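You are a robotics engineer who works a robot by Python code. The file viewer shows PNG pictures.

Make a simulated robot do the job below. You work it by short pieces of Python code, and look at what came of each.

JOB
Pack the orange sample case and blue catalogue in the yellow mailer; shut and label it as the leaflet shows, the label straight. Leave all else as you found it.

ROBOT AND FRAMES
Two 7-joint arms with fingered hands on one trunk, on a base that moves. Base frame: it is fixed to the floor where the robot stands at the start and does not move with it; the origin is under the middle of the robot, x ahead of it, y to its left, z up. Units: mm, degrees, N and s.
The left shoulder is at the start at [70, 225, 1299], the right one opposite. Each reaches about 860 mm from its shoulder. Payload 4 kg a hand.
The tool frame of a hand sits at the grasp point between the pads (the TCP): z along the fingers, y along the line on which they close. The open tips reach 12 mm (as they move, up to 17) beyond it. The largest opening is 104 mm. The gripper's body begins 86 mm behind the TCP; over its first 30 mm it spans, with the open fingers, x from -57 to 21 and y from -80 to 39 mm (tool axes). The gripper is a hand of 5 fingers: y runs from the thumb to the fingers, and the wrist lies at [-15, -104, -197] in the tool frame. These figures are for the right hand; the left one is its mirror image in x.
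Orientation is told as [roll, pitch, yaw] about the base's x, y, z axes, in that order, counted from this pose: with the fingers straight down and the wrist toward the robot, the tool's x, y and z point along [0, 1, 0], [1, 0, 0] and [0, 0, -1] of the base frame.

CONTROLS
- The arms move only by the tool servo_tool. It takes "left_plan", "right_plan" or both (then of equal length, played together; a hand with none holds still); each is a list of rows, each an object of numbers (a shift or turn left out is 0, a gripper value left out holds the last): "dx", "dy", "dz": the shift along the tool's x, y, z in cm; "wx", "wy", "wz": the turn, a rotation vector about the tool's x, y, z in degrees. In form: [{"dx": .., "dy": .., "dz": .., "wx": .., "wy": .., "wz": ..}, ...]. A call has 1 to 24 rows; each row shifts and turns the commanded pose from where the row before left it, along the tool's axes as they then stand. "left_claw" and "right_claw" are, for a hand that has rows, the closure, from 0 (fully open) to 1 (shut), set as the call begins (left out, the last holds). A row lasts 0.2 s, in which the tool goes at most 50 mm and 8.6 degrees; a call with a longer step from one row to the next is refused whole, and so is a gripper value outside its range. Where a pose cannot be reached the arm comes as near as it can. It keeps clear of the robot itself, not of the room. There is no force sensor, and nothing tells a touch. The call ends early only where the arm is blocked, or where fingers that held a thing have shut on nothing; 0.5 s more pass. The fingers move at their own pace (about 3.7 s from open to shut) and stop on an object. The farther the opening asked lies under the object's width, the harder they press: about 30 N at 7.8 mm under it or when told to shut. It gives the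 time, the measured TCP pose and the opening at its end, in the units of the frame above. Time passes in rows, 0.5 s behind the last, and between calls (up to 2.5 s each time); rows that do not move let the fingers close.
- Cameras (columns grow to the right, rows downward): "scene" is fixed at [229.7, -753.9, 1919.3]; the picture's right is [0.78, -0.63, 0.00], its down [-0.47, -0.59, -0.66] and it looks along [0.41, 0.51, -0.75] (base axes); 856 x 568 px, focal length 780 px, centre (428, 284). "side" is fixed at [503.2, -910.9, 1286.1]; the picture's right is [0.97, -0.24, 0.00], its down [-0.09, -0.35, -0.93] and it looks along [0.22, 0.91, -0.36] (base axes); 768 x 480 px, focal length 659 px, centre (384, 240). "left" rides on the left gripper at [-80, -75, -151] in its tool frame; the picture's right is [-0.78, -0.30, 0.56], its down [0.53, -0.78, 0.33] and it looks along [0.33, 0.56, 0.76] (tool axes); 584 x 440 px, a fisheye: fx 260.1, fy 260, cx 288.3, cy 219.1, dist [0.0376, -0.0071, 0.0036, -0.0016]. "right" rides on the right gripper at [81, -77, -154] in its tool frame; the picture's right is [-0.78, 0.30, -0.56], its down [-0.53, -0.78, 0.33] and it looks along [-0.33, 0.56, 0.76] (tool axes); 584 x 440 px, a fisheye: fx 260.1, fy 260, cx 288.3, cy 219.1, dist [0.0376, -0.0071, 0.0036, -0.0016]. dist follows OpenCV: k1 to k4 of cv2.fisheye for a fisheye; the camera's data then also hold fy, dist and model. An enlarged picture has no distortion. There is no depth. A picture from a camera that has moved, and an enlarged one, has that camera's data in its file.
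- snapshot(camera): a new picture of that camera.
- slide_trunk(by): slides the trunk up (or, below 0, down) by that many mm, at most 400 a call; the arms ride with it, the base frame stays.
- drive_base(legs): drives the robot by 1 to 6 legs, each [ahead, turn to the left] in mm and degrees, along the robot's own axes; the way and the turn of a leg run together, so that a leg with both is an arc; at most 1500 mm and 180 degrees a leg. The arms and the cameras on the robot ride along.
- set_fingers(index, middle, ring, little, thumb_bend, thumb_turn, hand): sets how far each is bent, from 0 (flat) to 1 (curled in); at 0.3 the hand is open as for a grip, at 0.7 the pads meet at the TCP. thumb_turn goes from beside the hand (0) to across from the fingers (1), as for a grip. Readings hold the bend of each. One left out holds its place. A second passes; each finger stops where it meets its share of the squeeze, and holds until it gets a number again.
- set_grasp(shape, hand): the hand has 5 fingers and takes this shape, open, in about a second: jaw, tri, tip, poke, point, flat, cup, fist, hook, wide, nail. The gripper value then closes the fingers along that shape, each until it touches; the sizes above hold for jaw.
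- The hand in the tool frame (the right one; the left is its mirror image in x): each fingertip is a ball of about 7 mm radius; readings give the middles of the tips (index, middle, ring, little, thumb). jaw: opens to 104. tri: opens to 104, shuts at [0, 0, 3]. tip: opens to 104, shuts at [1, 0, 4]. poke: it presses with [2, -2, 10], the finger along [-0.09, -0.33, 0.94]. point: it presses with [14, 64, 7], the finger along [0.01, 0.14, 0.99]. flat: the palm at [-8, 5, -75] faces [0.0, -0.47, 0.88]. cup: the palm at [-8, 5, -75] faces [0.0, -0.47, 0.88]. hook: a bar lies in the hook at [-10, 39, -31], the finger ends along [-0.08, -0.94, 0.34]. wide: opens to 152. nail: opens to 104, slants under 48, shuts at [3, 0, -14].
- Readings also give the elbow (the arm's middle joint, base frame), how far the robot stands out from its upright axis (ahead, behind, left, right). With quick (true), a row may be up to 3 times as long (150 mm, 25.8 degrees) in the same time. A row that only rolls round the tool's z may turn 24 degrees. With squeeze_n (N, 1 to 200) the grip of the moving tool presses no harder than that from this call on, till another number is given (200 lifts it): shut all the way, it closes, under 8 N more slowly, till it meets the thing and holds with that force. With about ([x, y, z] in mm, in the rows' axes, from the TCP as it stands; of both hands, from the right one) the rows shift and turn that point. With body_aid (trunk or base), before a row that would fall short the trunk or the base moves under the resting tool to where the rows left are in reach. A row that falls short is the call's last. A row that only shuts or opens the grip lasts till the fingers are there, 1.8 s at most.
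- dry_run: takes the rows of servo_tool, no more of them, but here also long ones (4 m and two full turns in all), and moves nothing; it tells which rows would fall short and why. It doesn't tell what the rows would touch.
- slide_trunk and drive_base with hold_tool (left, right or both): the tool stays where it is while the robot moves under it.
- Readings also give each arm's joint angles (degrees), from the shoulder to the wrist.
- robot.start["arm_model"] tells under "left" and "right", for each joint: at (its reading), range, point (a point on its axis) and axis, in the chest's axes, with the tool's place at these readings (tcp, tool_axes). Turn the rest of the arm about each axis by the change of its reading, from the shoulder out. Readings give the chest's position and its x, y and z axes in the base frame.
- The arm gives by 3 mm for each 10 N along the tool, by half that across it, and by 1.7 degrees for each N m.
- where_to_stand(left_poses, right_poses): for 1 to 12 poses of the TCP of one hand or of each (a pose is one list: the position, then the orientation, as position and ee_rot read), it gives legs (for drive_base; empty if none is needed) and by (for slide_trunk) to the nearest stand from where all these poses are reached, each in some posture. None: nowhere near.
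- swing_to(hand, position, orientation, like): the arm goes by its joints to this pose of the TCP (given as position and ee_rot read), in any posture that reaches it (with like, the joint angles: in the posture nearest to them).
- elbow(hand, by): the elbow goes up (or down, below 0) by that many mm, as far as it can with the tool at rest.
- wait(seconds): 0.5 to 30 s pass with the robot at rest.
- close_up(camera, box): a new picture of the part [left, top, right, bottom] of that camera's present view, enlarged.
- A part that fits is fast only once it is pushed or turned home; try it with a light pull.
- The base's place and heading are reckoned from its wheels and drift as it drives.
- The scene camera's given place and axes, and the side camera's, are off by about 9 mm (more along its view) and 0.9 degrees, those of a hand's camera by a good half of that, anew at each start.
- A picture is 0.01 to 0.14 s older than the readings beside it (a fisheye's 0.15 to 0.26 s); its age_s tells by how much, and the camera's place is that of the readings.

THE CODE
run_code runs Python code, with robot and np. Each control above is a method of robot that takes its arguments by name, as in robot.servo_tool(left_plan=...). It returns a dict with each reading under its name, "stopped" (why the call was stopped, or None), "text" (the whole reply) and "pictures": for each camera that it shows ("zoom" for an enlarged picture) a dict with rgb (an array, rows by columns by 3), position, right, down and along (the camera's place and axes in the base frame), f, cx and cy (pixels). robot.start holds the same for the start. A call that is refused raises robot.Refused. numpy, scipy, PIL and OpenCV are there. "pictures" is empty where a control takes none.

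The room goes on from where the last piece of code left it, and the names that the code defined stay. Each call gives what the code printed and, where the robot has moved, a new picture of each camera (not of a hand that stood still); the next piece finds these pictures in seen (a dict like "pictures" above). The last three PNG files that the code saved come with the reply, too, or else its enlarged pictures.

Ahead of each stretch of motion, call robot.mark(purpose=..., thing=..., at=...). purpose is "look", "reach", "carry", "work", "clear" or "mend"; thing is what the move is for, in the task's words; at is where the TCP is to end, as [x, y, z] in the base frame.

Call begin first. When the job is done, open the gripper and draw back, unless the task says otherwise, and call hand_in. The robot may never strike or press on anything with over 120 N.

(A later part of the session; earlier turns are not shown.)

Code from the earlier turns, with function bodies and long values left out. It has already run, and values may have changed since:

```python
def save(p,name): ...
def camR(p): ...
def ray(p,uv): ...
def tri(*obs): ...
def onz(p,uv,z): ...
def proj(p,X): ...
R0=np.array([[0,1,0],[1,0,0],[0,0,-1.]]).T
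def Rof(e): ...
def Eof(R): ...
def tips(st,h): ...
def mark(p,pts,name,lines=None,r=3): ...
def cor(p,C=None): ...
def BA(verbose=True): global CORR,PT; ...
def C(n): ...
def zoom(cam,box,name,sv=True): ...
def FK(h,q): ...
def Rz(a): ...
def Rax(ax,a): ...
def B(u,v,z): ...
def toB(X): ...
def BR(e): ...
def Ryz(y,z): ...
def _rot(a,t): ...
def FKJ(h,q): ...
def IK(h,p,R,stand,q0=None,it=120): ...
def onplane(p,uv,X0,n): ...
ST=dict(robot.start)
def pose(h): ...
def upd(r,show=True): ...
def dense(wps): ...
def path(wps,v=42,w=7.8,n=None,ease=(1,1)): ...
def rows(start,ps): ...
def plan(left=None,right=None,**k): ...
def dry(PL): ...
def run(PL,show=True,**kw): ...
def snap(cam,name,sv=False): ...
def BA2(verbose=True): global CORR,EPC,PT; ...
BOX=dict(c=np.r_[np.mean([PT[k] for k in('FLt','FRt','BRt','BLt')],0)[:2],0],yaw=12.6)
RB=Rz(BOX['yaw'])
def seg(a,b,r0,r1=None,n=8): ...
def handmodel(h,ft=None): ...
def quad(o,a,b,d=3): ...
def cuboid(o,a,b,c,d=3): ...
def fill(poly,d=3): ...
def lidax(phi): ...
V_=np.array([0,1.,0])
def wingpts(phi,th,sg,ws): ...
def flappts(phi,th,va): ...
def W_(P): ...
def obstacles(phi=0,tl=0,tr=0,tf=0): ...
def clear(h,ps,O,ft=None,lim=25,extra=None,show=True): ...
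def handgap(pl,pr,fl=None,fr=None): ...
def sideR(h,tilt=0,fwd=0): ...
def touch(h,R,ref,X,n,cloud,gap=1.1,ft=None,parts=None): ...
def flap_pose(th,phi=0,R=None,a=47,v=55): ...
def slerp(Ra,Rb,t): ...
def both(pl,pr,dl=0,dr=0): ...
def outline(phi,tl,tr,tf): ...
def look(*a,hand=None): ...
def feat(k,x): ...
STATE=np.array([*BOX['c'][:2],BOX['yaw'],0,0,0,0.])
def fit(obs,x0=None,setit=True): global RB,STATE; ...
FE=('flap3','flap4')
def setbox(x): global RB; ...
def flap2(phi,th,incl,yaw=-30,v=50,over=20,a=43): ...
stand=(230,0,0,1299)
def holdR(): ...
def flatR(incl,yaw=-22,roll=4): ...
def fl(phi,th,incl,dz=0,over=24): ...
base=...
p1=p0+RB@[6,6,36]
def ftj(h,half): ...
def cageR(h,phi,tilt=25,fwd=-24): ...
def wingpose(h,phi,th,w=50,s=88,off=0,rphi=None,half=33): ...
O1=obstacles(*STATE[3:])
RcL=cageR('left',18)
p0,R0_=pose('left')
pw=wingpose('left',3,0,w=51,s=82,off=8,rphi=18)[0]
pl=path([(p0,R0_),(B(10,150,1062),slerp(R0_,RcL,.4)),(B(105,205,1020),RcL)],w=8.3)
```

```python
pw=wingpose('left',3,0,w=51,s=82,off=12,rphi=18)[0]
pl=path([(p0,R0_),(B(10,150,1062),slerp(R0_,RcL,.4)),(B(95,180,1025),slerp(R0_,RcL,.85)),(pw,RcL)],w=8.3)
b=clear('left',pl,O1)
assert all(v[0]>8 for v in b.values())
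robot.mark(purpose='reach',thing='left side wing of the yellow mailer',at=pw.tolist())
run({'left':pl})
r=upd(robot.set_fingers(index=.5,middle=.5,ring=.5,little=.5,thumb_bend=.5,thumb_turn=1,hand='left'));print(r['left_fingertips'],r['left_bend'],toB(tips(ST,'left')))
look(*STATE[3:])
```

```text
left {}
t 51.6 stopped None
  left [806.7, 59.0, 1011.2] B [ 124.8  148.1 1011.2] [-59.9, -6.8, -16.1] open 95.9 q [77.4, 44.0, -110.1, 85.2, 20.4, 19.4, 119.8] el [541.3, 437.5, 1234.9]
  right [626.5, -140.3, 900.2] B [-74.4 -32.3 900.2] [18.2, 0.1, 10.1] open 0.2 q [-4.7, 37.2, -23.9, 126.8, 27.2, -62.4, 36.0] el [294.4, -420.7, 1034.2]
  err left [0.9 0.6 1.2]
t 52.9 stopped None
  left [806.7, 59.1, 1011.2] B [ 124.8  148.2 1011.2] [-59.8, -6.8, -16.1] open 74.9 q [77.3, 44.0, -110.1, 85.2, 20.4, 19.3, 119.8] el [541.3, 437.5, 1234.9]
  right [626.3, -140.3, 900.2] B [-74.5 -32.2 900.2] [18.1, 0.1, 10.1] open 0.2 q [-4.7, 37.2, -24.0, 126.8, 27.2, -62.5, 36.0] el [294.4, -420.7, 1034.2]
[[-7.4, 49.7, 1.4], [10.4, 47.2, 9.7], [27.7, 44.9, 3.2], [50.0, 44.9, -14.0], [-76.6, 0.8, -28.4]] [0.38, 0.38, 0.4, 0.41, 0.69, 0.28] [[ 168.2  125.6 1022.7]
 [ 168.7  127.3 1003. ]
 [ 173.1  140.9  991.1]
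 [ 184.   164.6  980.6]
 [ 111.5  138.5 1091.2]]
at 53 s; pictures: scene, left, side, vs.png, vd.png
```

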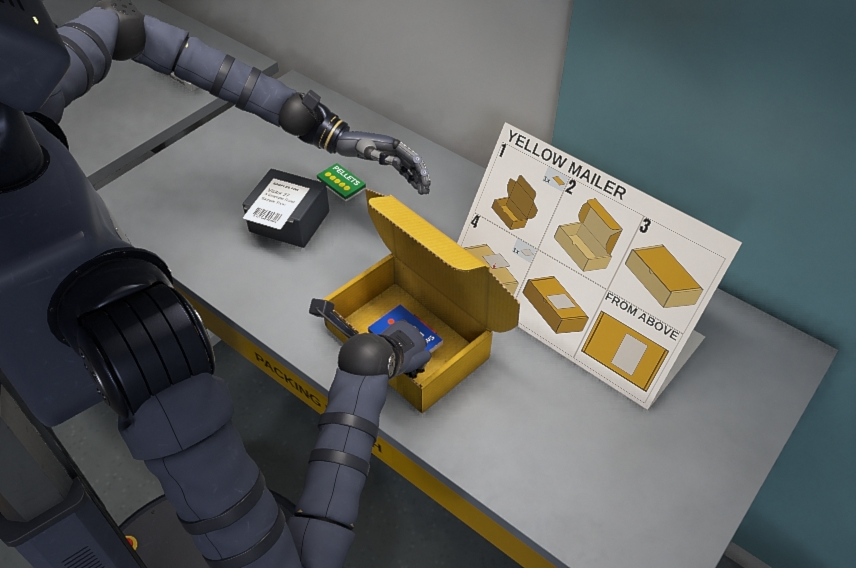

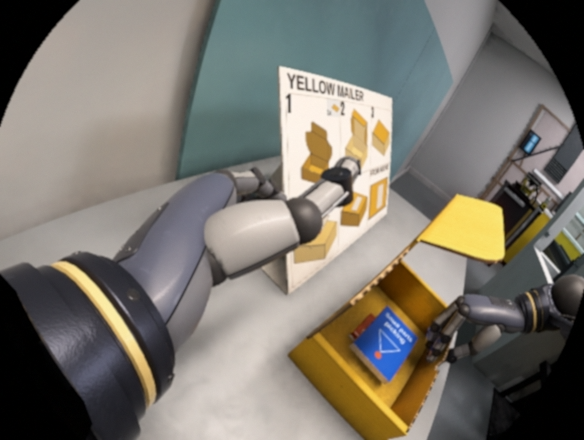

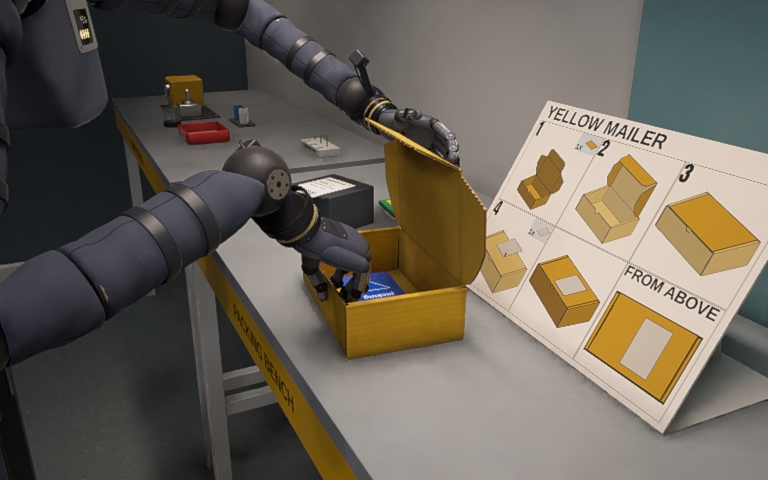

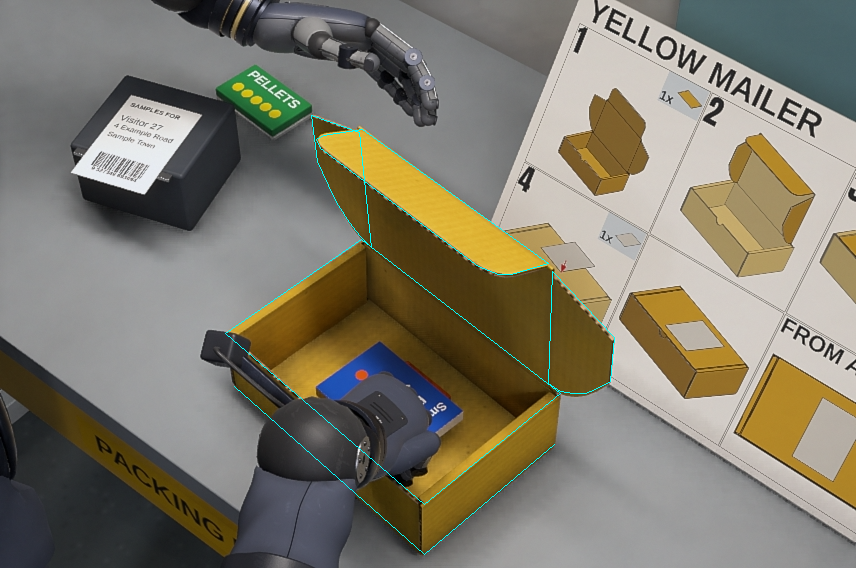

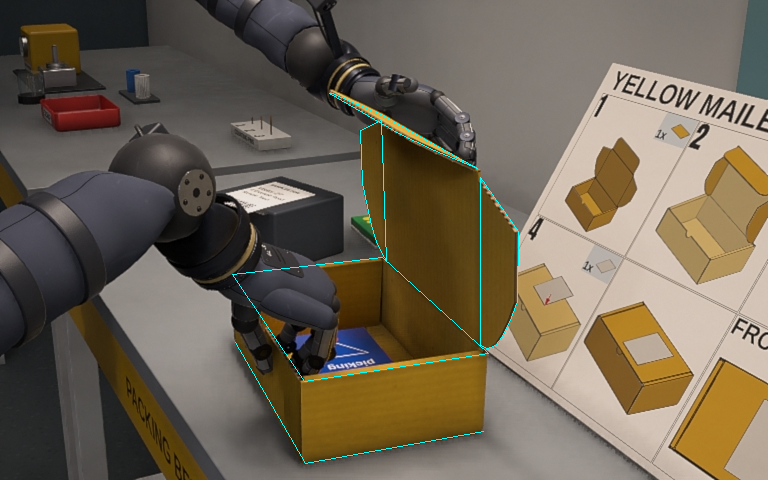

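```python
r=upd(robot.wait(seconds=1.5));print(r['left_fingertips'],r['left_bend'],r['left_shape'],toB(tips(ST,'left')))
look(*STATE[3:])
```

```text
t 54.4 stopped None
  left [806.7, 59.1, 1011.2] B [ 124.8  148.2 1011.2] [-59.8, -6.8, -16.1] open 58.5 q [77.3, 44.0, -110.1, 85.2, 20.4, 19.3, 119.8] el [541.3, 437.5, 1234.9]
  right [626.4, -140.3, 900.2] B [-74.4 -32.3 900.2] [18.1, 0.1, 10.1] open 0.2 q [-4.7, 37.2, -24.0, 126.8, 27.2, -62.5, 36.0] el [294.4, -420.7, 1034.2]
[[-5.5, 32.4, 3.5], [10.4, 32.7, 4.5], [26.9, 33.8, -0.3], [47.9, 35.0, -11.9], [-30.5, -36.2, 0.3]] [0.5, 0.5, 0.5, 0.5, 0.5, 0.79] fingers [[ 152.2  131.  1018. ]
 [ 156.7  136.9 1003.9]
 [ 163.6  147.5  992.3]
 [ 173.7  165.7  980.2]
 [  82.7  148.2 1032.9]]
at 54 s; pictures: scene, left, side, vs.png, vd.png
```

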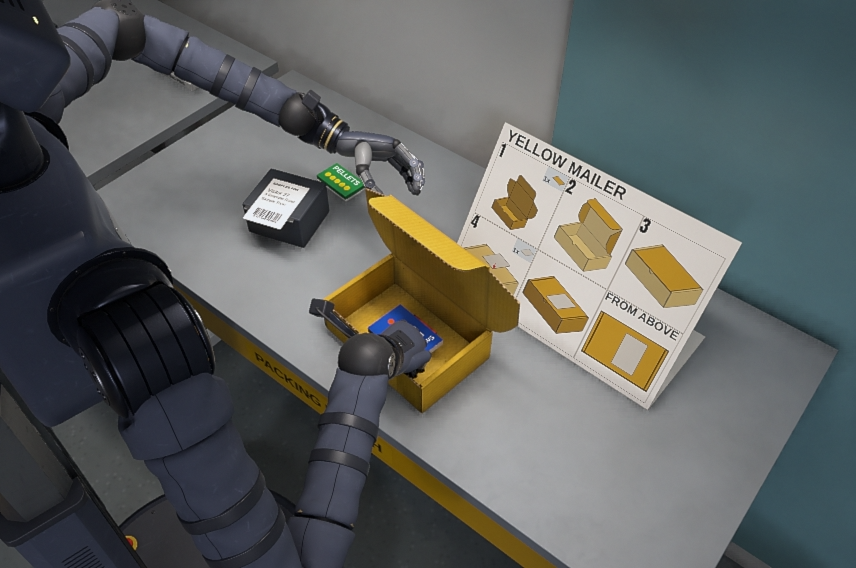

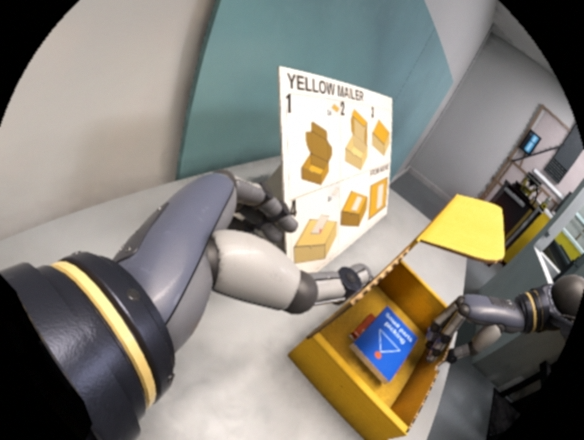

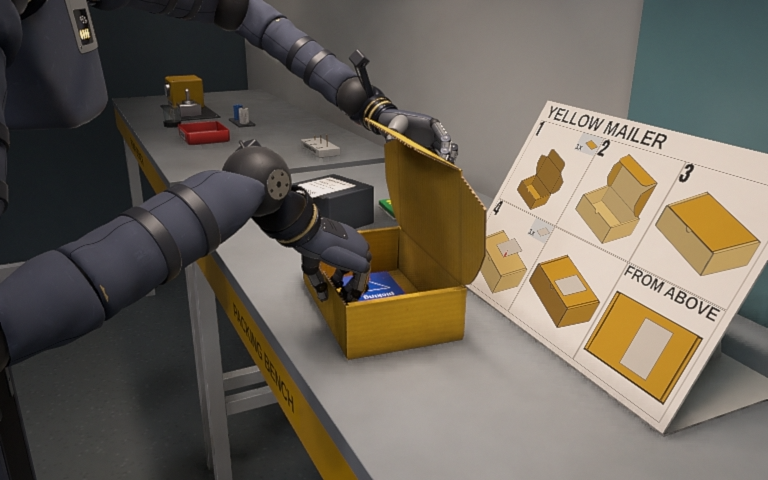

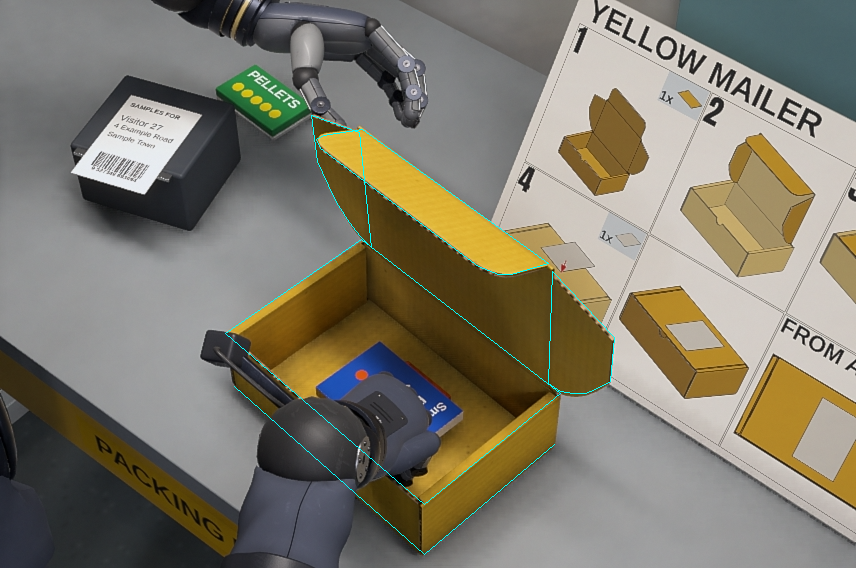

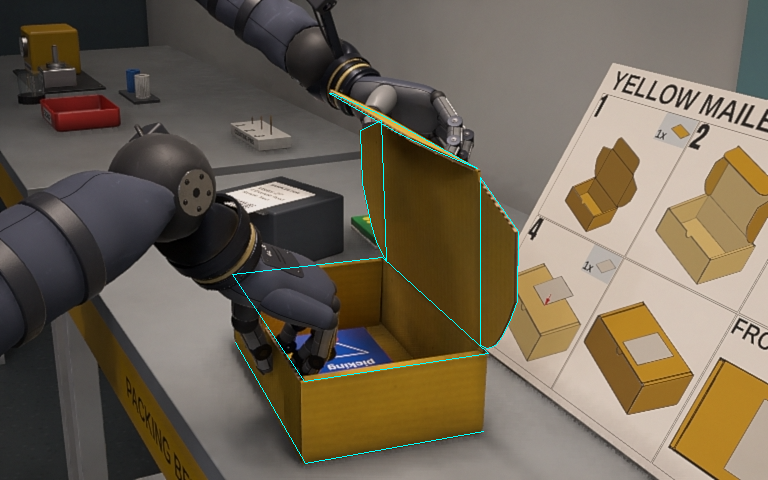

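```python
def wl(phi,th,off=0,h='left',w=51,s=82): return wingpose(h,phi,th,w=w,s=s,off=off,rphi=18)
robot.mark(purpose='work',thing='left side wing of the yellow mailer',at=wl(7,135)[0].tolist())
pl=[wl(3,0,9),wl(3,0,5),wl(3,0,0),wl(6,6),wl(8,16),wl(9,28),wl(9,42),wl(9,56)]
r=run({'left':pl});print(r['left_fingertips'],toB(tips(ST,'left')))
look(9,56,0,61)
```

```text
t 56.5 stopped None
  left [743.7, 40.0, 1002.7] B [  60.2  135.5 1002.7] [-60.2, -6.6, -16.0] open 51.2 q [68.2, 49.7, -101.5, 99.4, 18.5, 8.9, 114.4] el [512.9, 462.3, 1209.3]
  right [623.9, -139.4, 900.1] B [-76.8 -31.1 900.1] [18.1, 0.1, 10.3] open 0.2 q [-4.7, 37.4, -23.9, 127.2, 27.4, -62.6, 35.9] el [293.8, -418.7, 1028.7]
  err left [2.  3.7 0.6]
[[-5.5, 32.4, 3.5], [10.4, 32.7, 4.5], [26.9, 33.8, -0.3], [47.9, 35.0, -11.9], [-1.1, -33.6, 4.1]] [[  87.6  118.3 1009.4]
 [  92.1  124.2  995.3]
 [  98.9  134.7  983.5]
 [ 108.9  152.8  971.3]
 [  27.8  144.   997.8]]
at 58 s; pictures: scene, left, side, vs.png, vd.png
```

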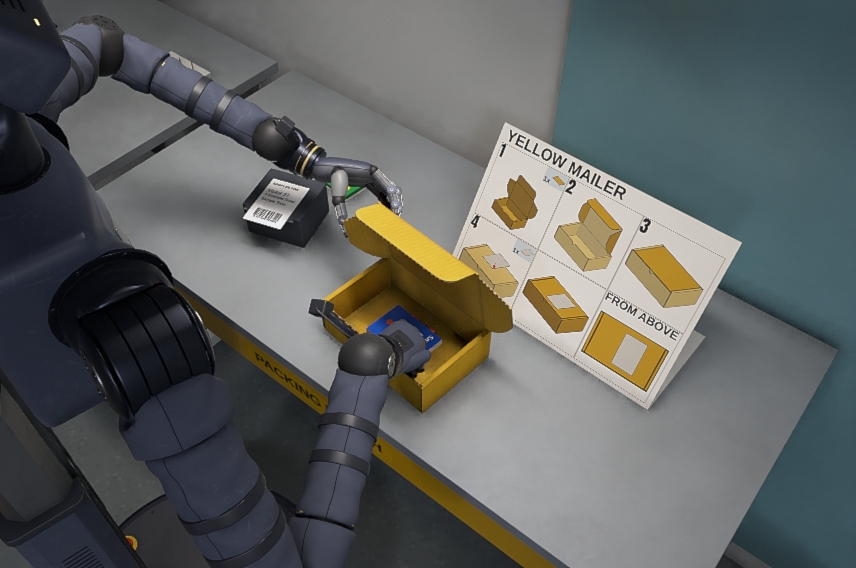

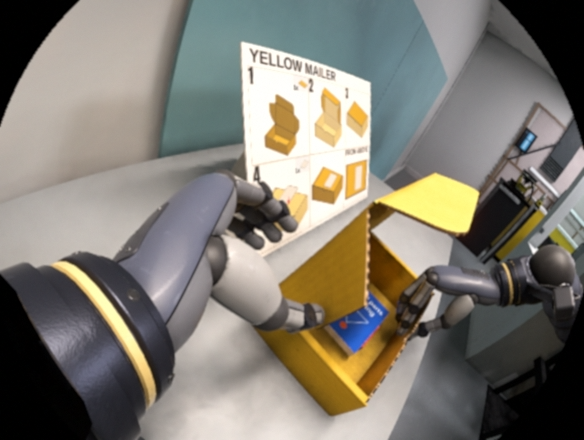

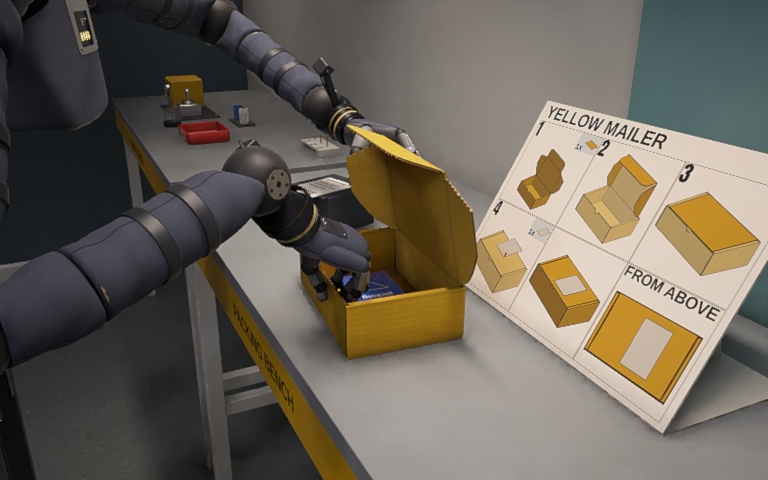

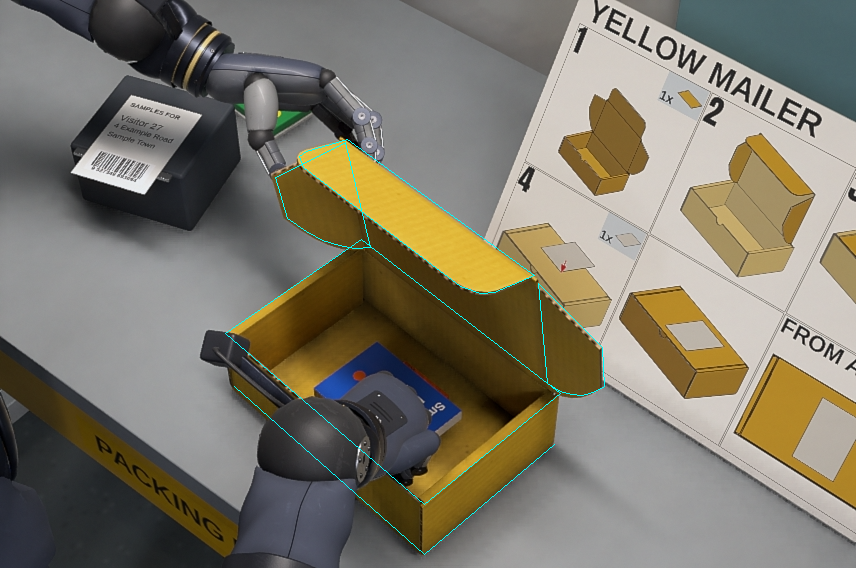

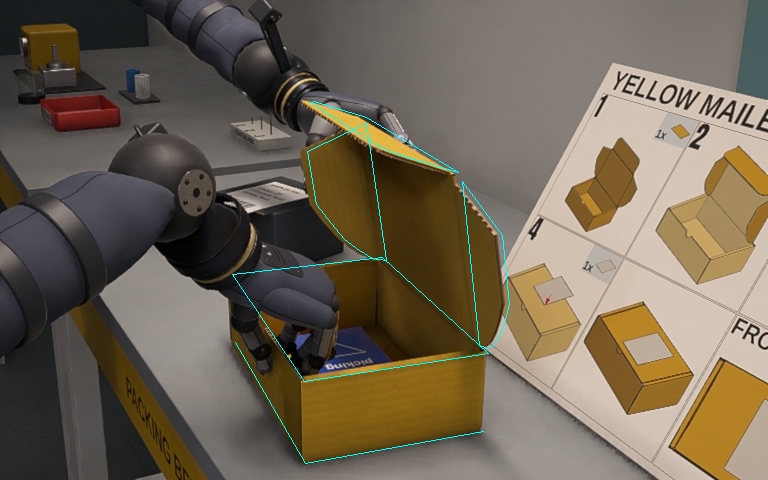

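```python
def wingpose(h,phi,th,w=50,s=88,off=0,rphi=None,half=33,fwd=-24):
    sg=1 if h=='left' else -1;R=cageR(h,phi+8 if rphi is None else rphi,fwd=fwd);t=np.radians(th);sv,n=lidax(phi)
    nout=sg*np.sin(t)*V_-np.cos(t)*n
    X=W_(wingpts(phi,th,sg,[w,s]))[0]+Rz(BOX['yaw'])@nout*(8.3+off)
    return X-R@ftj(h,half)[4],R
def wl(phi,th,off=0,h='left',w=51,s=82,fwd=-24): return wingpose(h,phi,th,w=w,s=s,off=off,rphi=18,fwd=fwd)
fit([('FRt','vs',422,503),('FRb','vs',424,553),('BRt','vs',558,395),('FRt','vd',304,380),('FRb','vd',307,463),('BRt','vd',484,351),('BLt','vs',357,241),('FLb','vd',231,343),('lidTR','vd',455,172),('wingL','vd',301,153),('wingR','vd',500,234),('wingL','vs',273,173)],x0=[*STATE[:3],9,52,0,61])
SQ=[(9,70,-24),(9,85,-24),(8,100,-21),(7,115,-17),(6,130,-12),(5,143,-7),(4,152,-3),(4,156,-2)]
pl=[wl(a,b,fwd=c,w=50) for a,b,c in SQ]
for (a,b,c),ps in zip(SQ,pl): print(b,toB(ps[0]),clear('left',[ps],obstacles(a,b,0,61),show=False,lim=15))
dry({'left':pl});
```

```text
state [695.3 -99.9   6.5  10.2  51.3  -1.4  61. ] res [1.5 1.1 2.9 1.2 2.  1.8 0.9 1.2 1.4 2.5 0.2 5.3]
70 [  51.4  121.5 1001.1] {'lid': (8.8, 'index', 0), 'wingL': (-0.3, 'thumb', 0)}
85 [  46.5  109.2 1000.4] {'lid': (3.9, 'index', 0), 'wingL': (-0.1, 'thumb', 0)}
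100 [  46.5   97.6 1002. ] {'lid': (3.3, 'index', 0), 'wingL': (0.1, 'thumb', 0)}
115 [  49.8   86.5 1004.4] {'lid': (6.2, 'index', 0), 'wingL': (0.3, 'thumb', 0)}
130 [  56.4   76.9 1007.2] {'lid': (12.1, 'index', 0), 'wingL': (0.6, 'thumb', 0)}
143 [  64.4   70.4 1009.9] {'wingL': (0.9, 'thumb', 0)}
152 [  71.4   67.2 1012. ] {'wingL': (1.0, 'thumb', 0)}
156 [  74.1   65.6 1012.4] {'wingL': (1.1, 'thumb', 0)}
8 rows; every row is in reach
left fingertips at the last pose, as now bent (base frame): [[791.0, -33.0, 1025.0], [795.0, -25.0, 1011.0], [799.0, -15.0, 999.0], [802.0, 6.0, 986.0], [714.0, -37.0, 997.0]]
at 58 s; pictures: scene, side
```

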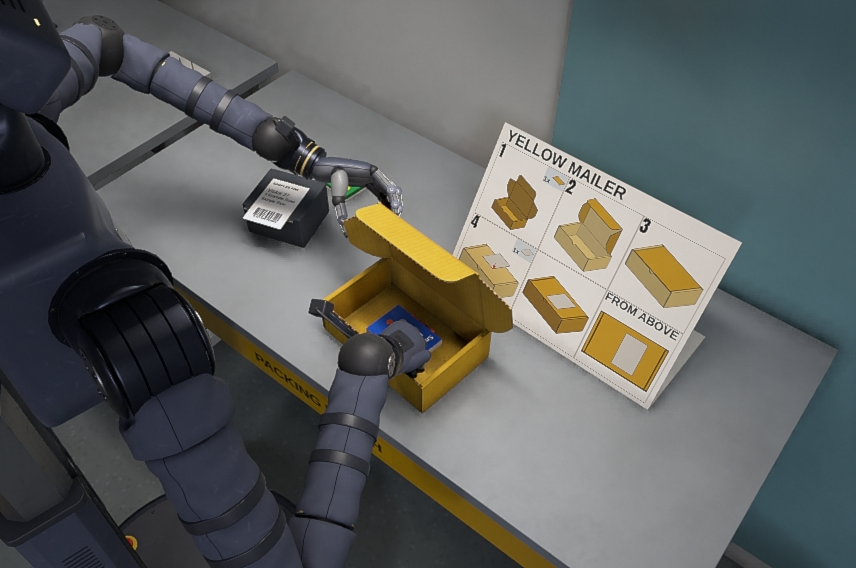

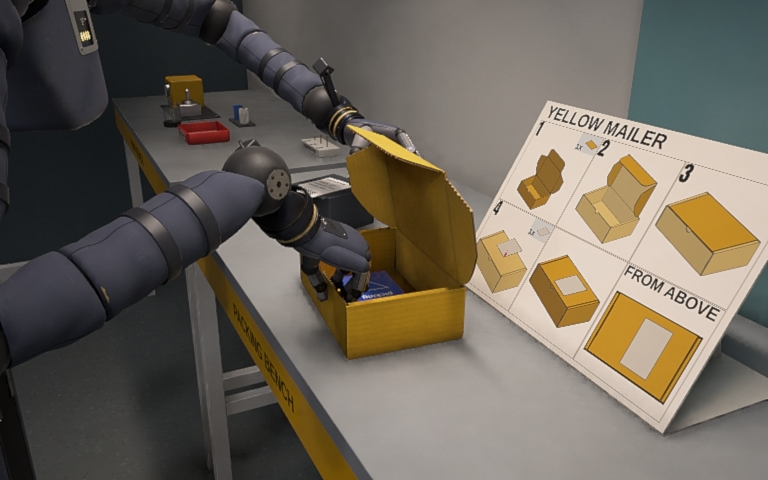

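```python
r=run({'left':pl});print(toB(tips(ST,'left')))
look(4,156,0,61)
```

```text
t 59.5 stopped None
  left [757.6, -28.9, 1012.3] B [  70.    63.5 1012.3] [-65.0, -17.1, 4.7] open 60.7 q [24.7, 32.7, -53.9, 106.2, -4.2, -17.0, 104.7] el [430.9, 385.1, 1044.9]
  right [625.4, -140.1, 900.1] B [-74.  -32.  900.1] [18.2, -0.1, 10.0] open 0.2 q [-4.6, 37.3, -23.9, 127.1, 27.3, -62.6, 36.1] el [293.5, -419.5, 1030.4]
  err left [-3.9 -2.6 -0.1]
[[ 100.8   57.9 1025.9]
 [ 104.5   62.7 1011.1]
 [ 109.8   73.9  999.1]
 [ 115.7   93.1  985.9]
 [  28.    57.8 1001.6]]
at 60 s; pictures: scene, left, side, vs.png, vd.png
```

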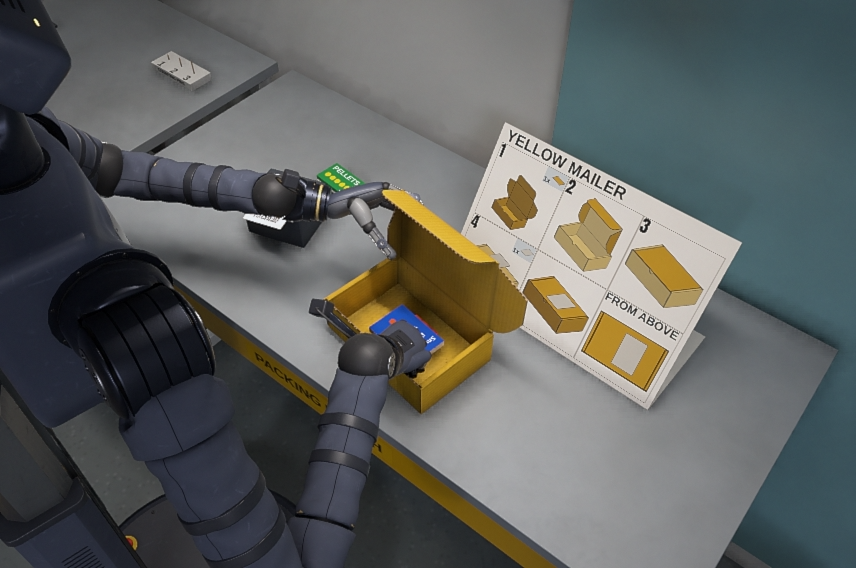

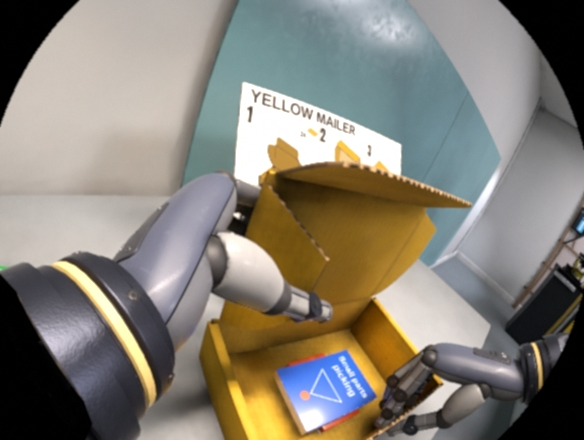

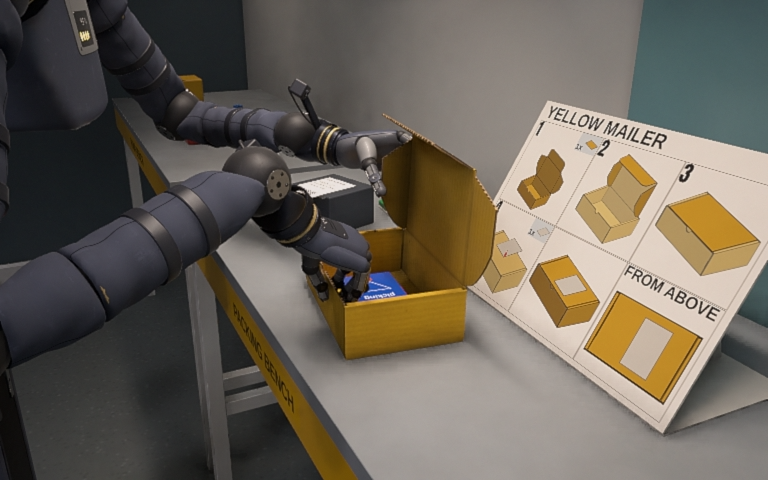

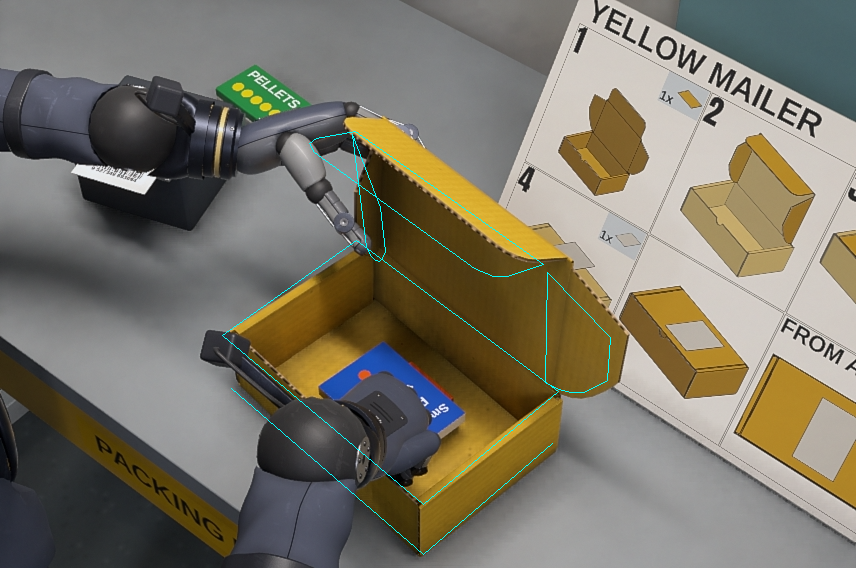

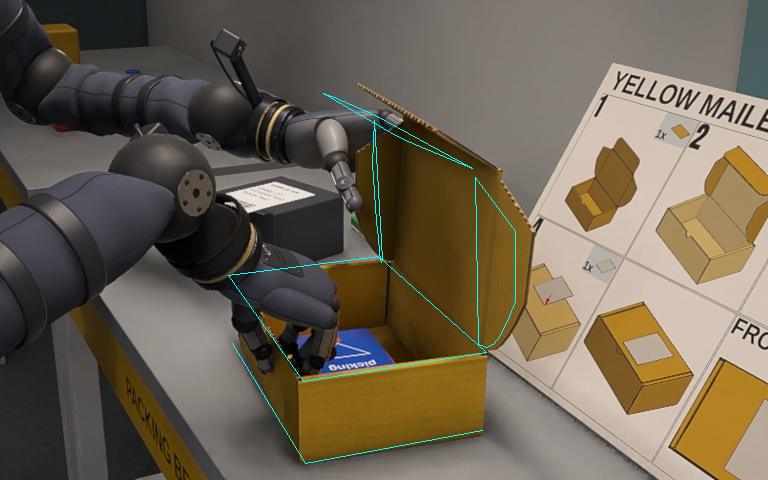

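```python
zoom('left',[220,140,400,340],'w1');print(ST['left_fingertips'],ST['left_bend'])
snap('left','w0')
fit([('FRt','vs',419,502),('FRb','vs',422,555),('BRt','vs',563,399),('FRt','vd',299,381),('FRb','vd',303,463),('BRt','vd',488,354),('BLt','vs',364,243),('lidTR','vd',501,168),('wingR','vd',533,236),('wingR','vs',629,336),('wingL','w0',328,260),('wingL','vd',357,152)],x0=[*STATE[:3],-3,125,0,61],setit=False)
```

```text
[[-5.5, 33.6, 2.5], [10.4, 32.7, 4.5], [26.9, 33.8, -0.3], [47.9, 35.0, -11.9], [-4.8, -43.1, 5.5]] [0.5, 0.5, 0.5, 0.5, 0.34, 0.96]
state [ 697.9 -103.5    4.3   -3.8  120.4    1.    61. ] res [4.3 0.9 1.2 1.7 1.2 1.3 3.7 1.  3.  2.4 0.5 0.5]
at 60 s; pictures: w1.png
```

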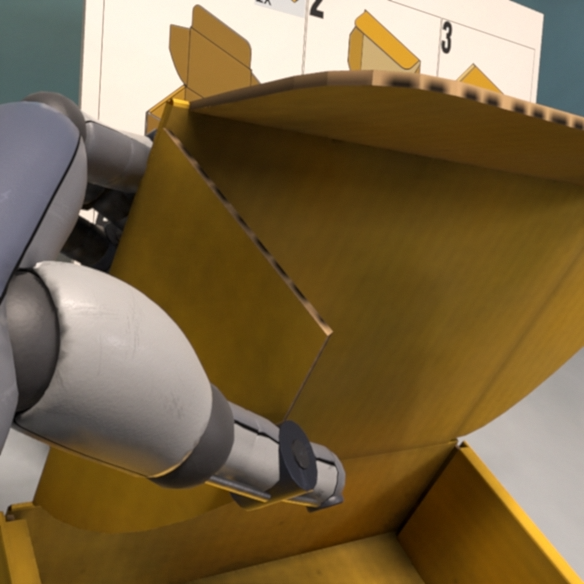

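```python
STATE=np.array([697,-101,5.6,3,58,0,61.]);setbox(STATE)
def holdRh(h): return Rz(BOX['yaw'])@Rax([1,0,0],18 if h=='right' else -18)@R0
p0,R0_=pose('left');RhL=holdRh('left');b0=toB(p0);print(b0)
pl=path([(p0,R0_),(B(52,82,1012),R0_),(B(48,135,1012),slerp(R0_,RhL,.1)),(B(25,185,1008),slerp(R0_,RhL,.25))],v=22,ease=(1,.3))
print(toB(pl[-1][0]+ftj('left',33)@pl[-1][1].T))
robot.mark(purpose='clear',thing='left side wing of the yellow mailer',at=pl[-1][0].tolist())
r=run({'left':pl});print(r['left_fingertips'])
look(*STATE[3:])
```

```text
[  67.3   65.8 1012.3]
[[  56.4  177.3 1017.8]
 [  59.7  187.3 1004.5]
 [  63.1  200.2  994. ]
 [  65.3  219.8  989.7]
 [  -6.8  183.5  998.7]]
t 61.4 stopped None
  left [707.0, 84.8, 1009.5] B [  28.1  183.9 1009.5] [-52.8, -13.0, 3.5] open 57.0 q [23.8, 56.7, -55.6, 122.3, 3.6, -23.1, 105.6] el [390.4, 492.0, 1124.2]
  right [625.3, -140.0, 900.0] B [-75.2 -31.8 900. ] [18.2, 0.0, 10.1] open 0.2 q [-4.7, 37.3, -23.9, 126.9, 27.3, -62.2, 35.9] el [296.1, -420.7, 1029.4]
  err left [ 3.2 -0.8  1.5]
[[-5.9, 32.8, 4.5], [10.8, 33.4, 3.7], [26.9, 33.8, -0.3], [42.0, 35.9, -12.2], [-1.4, -39.4, 6.0]]
at 61 s; pictures: scene, left, side, vs.png, vd.png
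```

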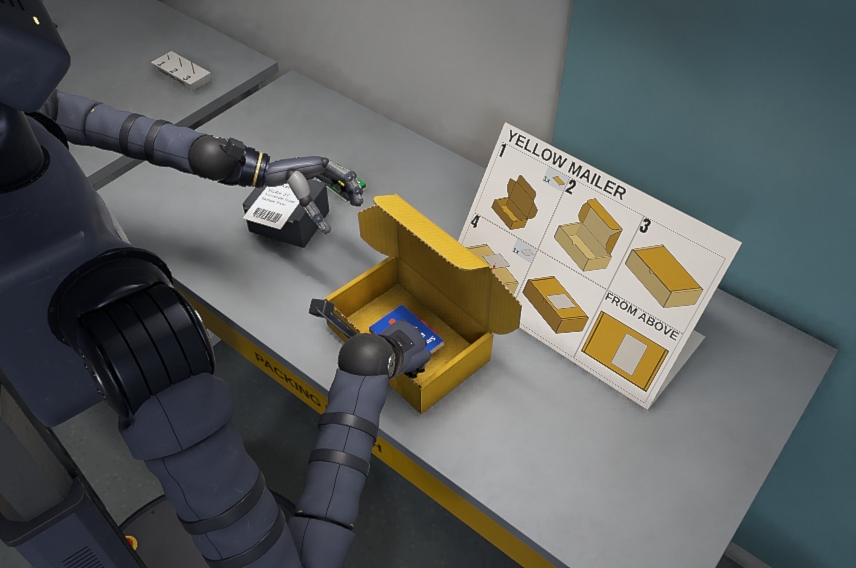

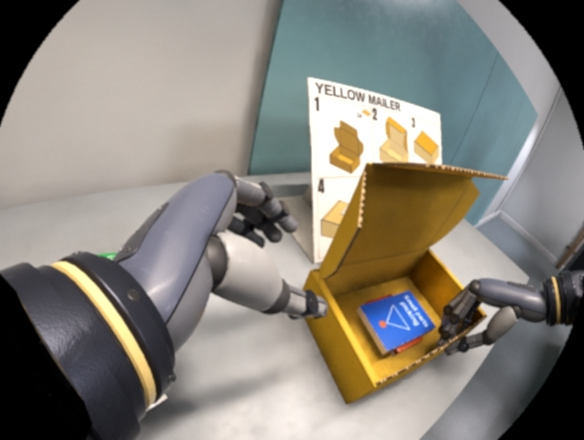

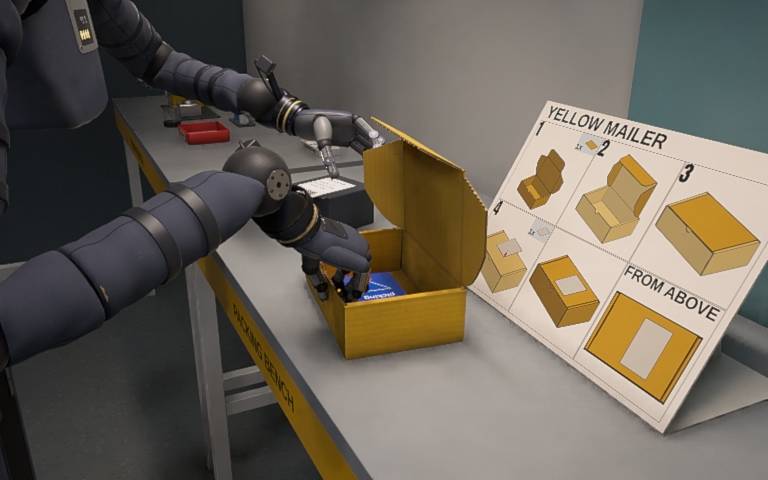

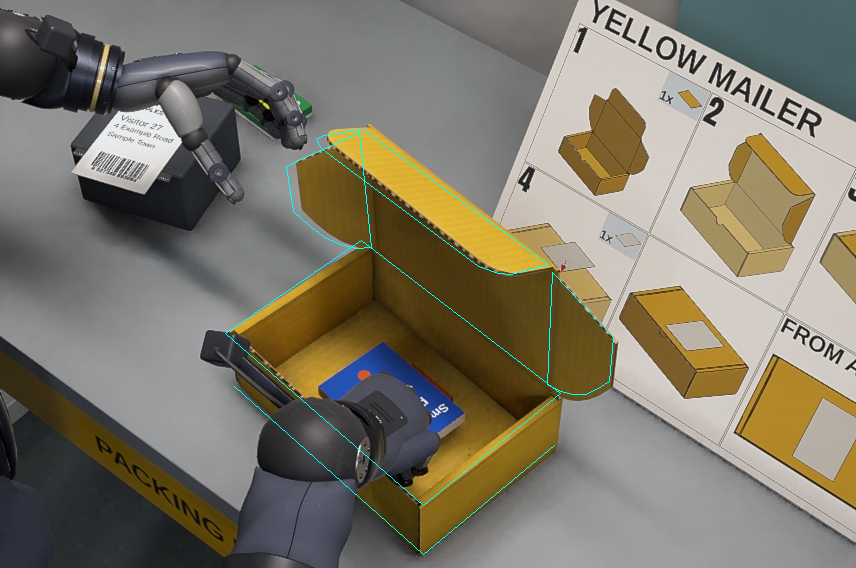

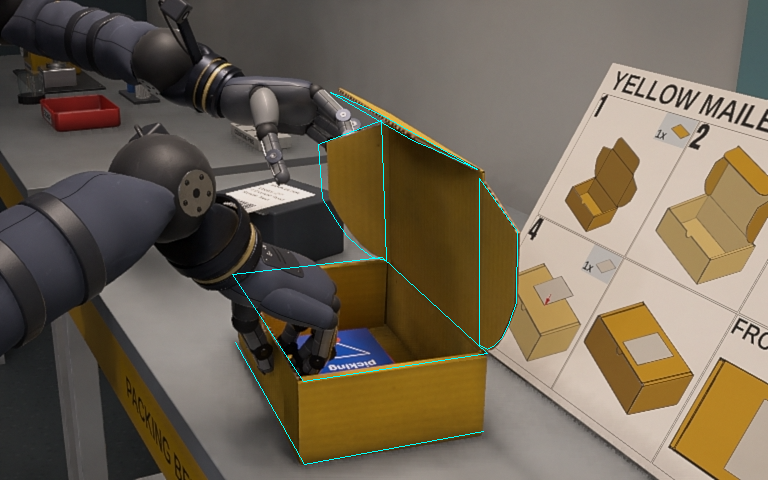

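```python
base=[('FRt','vs',420,505),('FRb','vs',422,555),('BRt','vs',561,399),('FRt','vd',301,381),('FRb','vd',303,464),('BRt','vd',486,354),('BLt','vs',364,243),('BLt','vd',385,259)]
fit(base+[('lidTR','vd',483,171),('wingR','vd',519,234),('wingR','vs',617,344),('wingL','vs',297,164),('wingL','vd',326,145),('lidTL','vs',369,124),(FE,'vs',420,219)])
O1=obstacles(*STATE[3:]);RhL=holdRh('left');RcR=cageR('right',18)
p0,R0_=pose('right');pw=wl(2,0,9,h='right')[0]
pr=[(p0,R0_)]*2+path([(p0,R0_),(p0+[0,0,50],R0_),(B(-50,-130,995),slerp(R0_,RcR,.3)),(B(35,-212,1012),slerp(R0_,RcR,.65)),(B(115,-200,1012),RcR),(pw,RcR)],v=45)
p0,R0_=pose('left')
pl=path([(p0,R0_),(B(-45,150,1000),slerp(R0_,RhL,.4)),(B(-76,45,965),RhL),(B(-76,36,904),RhL)],v=40)
PL=both(pl,pr,dl=len(pr)-len(pl))
O2=dict(O1);O2.pop('walls');clear('left',pl,O2);clear('left',pl[:-3],O1);clear('right',pr[5:],O1,ft=ftj('right',33));print(handgap(PL['left'],PL['right']));dry(PL);
```

```text
state [ 697.4 -103.7    4.3    1.1   61.2    1.7   65.3] res [2.1 1.3 0.9 1.3 1.3 1.4 3.2 1.6 1.6 0.7 1.8 1.3 2.2 0.3 0. ]
left {'wingL': (20.4, 'index', 1)}
left {'wingL': (20.4, 'index', 1)}
right {'wingR': (10.1, 'thumb', 7)}
(203.8, 'thumb', 'index', 2)
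13 rows; every row is in reach
left fingertips at the last pose, as now bent (base frame): [[652.0, -77.0, 901.0], [651.0, -61.0, 896.0], [650.0, -45.0, 894.0], [651.0, -27.0, 901.0], [580.0, -80.0, 898.0]]
right fingertips at the last pose, as now bent (base frame): [[832.0, -234.0, 1010.0], [836.0, -241.0, 996.0], [841.0, -252.0, 983.0], [848.0, -269.0, 976.0], [824.0, -243.0, 1005.0]]
at 61 s; pictures: scene, side
```

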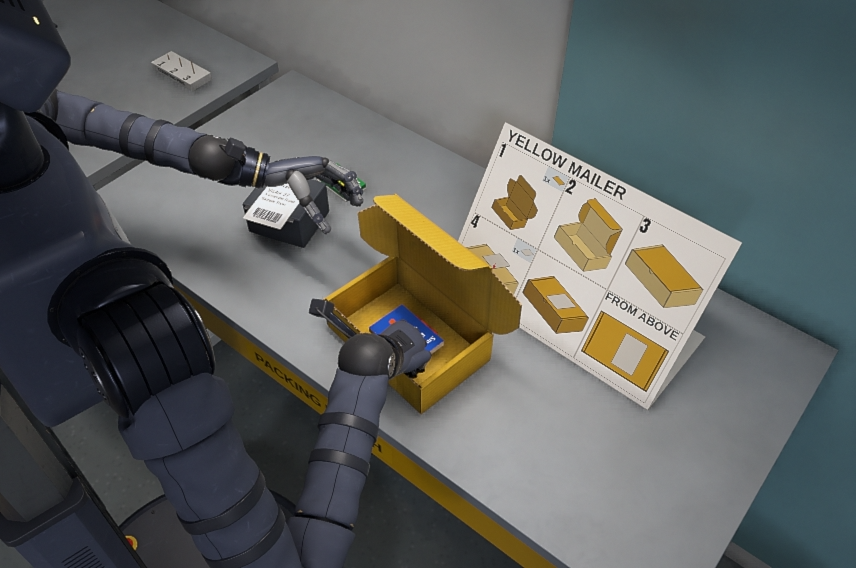

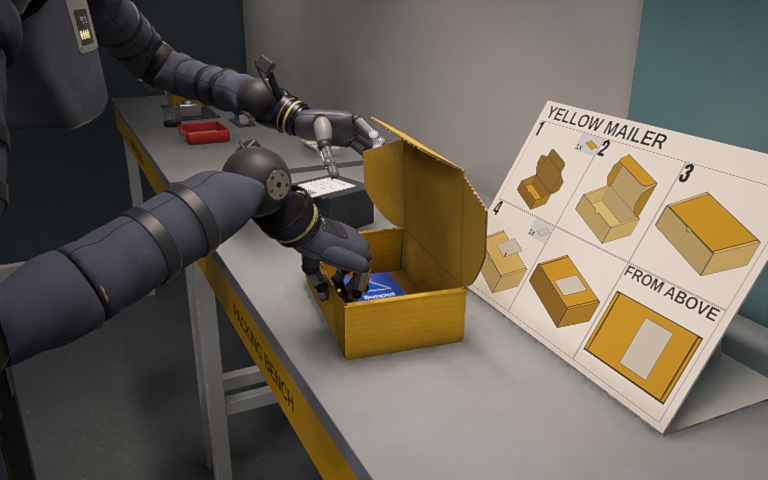

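```python
RhL=Rz(-3)@holdRh('left')
pl=path([(p0,R0_),(B(-45,150,1000),slerp(R0_,RhL,.4)),(B(-74,45,965),RhL),(B(-74,36,904),RhL)],v=40)
pr=[pr[0]]+pr
PL=both(pl,pr,dl=len(pr)-len(pl))
robot.mark(purpose='reach',thing='right side wing and front wall of the yellow mailer',at=pw.tolist())
run(PL,right_claw=0.5)
r=upd(robot.set_fingers(index=.76,middle=.76,ring=.76,little=.76,thumb_bend=.76,hand='left'));print(r['left_fingertips'],r['left_bend'],r['right_fingertips'])
look(*STATE[3:])
```

```text
t 65.9 stopped None
  left [619.6, -73.3, 902.2] B [-75.3  36.2 902.2] [-18.0, 0.1, 1.4] open 57.0 q [33.7, 17.5, -78.8, 115.2, 1.0, -84.1, 91.6] el [480.9, 306.8, 1032.4]
  right [831.0, -241.5, 1007.0] B [ 122.8 -147.5 1007. ] [60.2, -6.6, 26.3] open 51.6 q [42.3, 30.2, -14.9, 48.5, 103.2, -83.5, -22.6] el [503.9, -388.2, 1097.2]
  err left [-1.3  0.1 -1.8]
  err right [ 0.5  0.1 -2.6]
t 67.2 stopped None
  left [619.4, -73.4, 902.6] B [-75.5  36.1 902.6] [-18.3, 0.1, 1.0] open 0.4 q [33.7, 17.8, -78.7, 115.3, 1.2, -83.6, 91.5] el [485.3, 303.9, 1038.1]
  right [831.0, -241.5, 1007.0] B [ 122.8 -147.5 1007. ] [60.2, -6.7, 26.1] open 51.4 q [42.2, 30.2, -14.9, 48.5, 103.2, -83.4, -22.6] el [503.9, -388.2, 1097.2]
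[[-1.9, 6.9, -1.8], [10.8, 2.0, -3.7], [26.2, -5.7, -12.6], [33.7, -8.7, -23.7], [-5.0, -5.4, 1.2]] [0.72, 0.74, 0.77, 0.79, 0.72, 1.0] [[4.9, 33.4, 3.1], [-10.8, 33.3, 3.6], [-27.8, 33.1, 0.5], [-43.3, 36.1, -12.5], [0.6, -34.1, 3.4]]
at 67 s; pictures: scene, right, left, side, vs.png, vd.png
```

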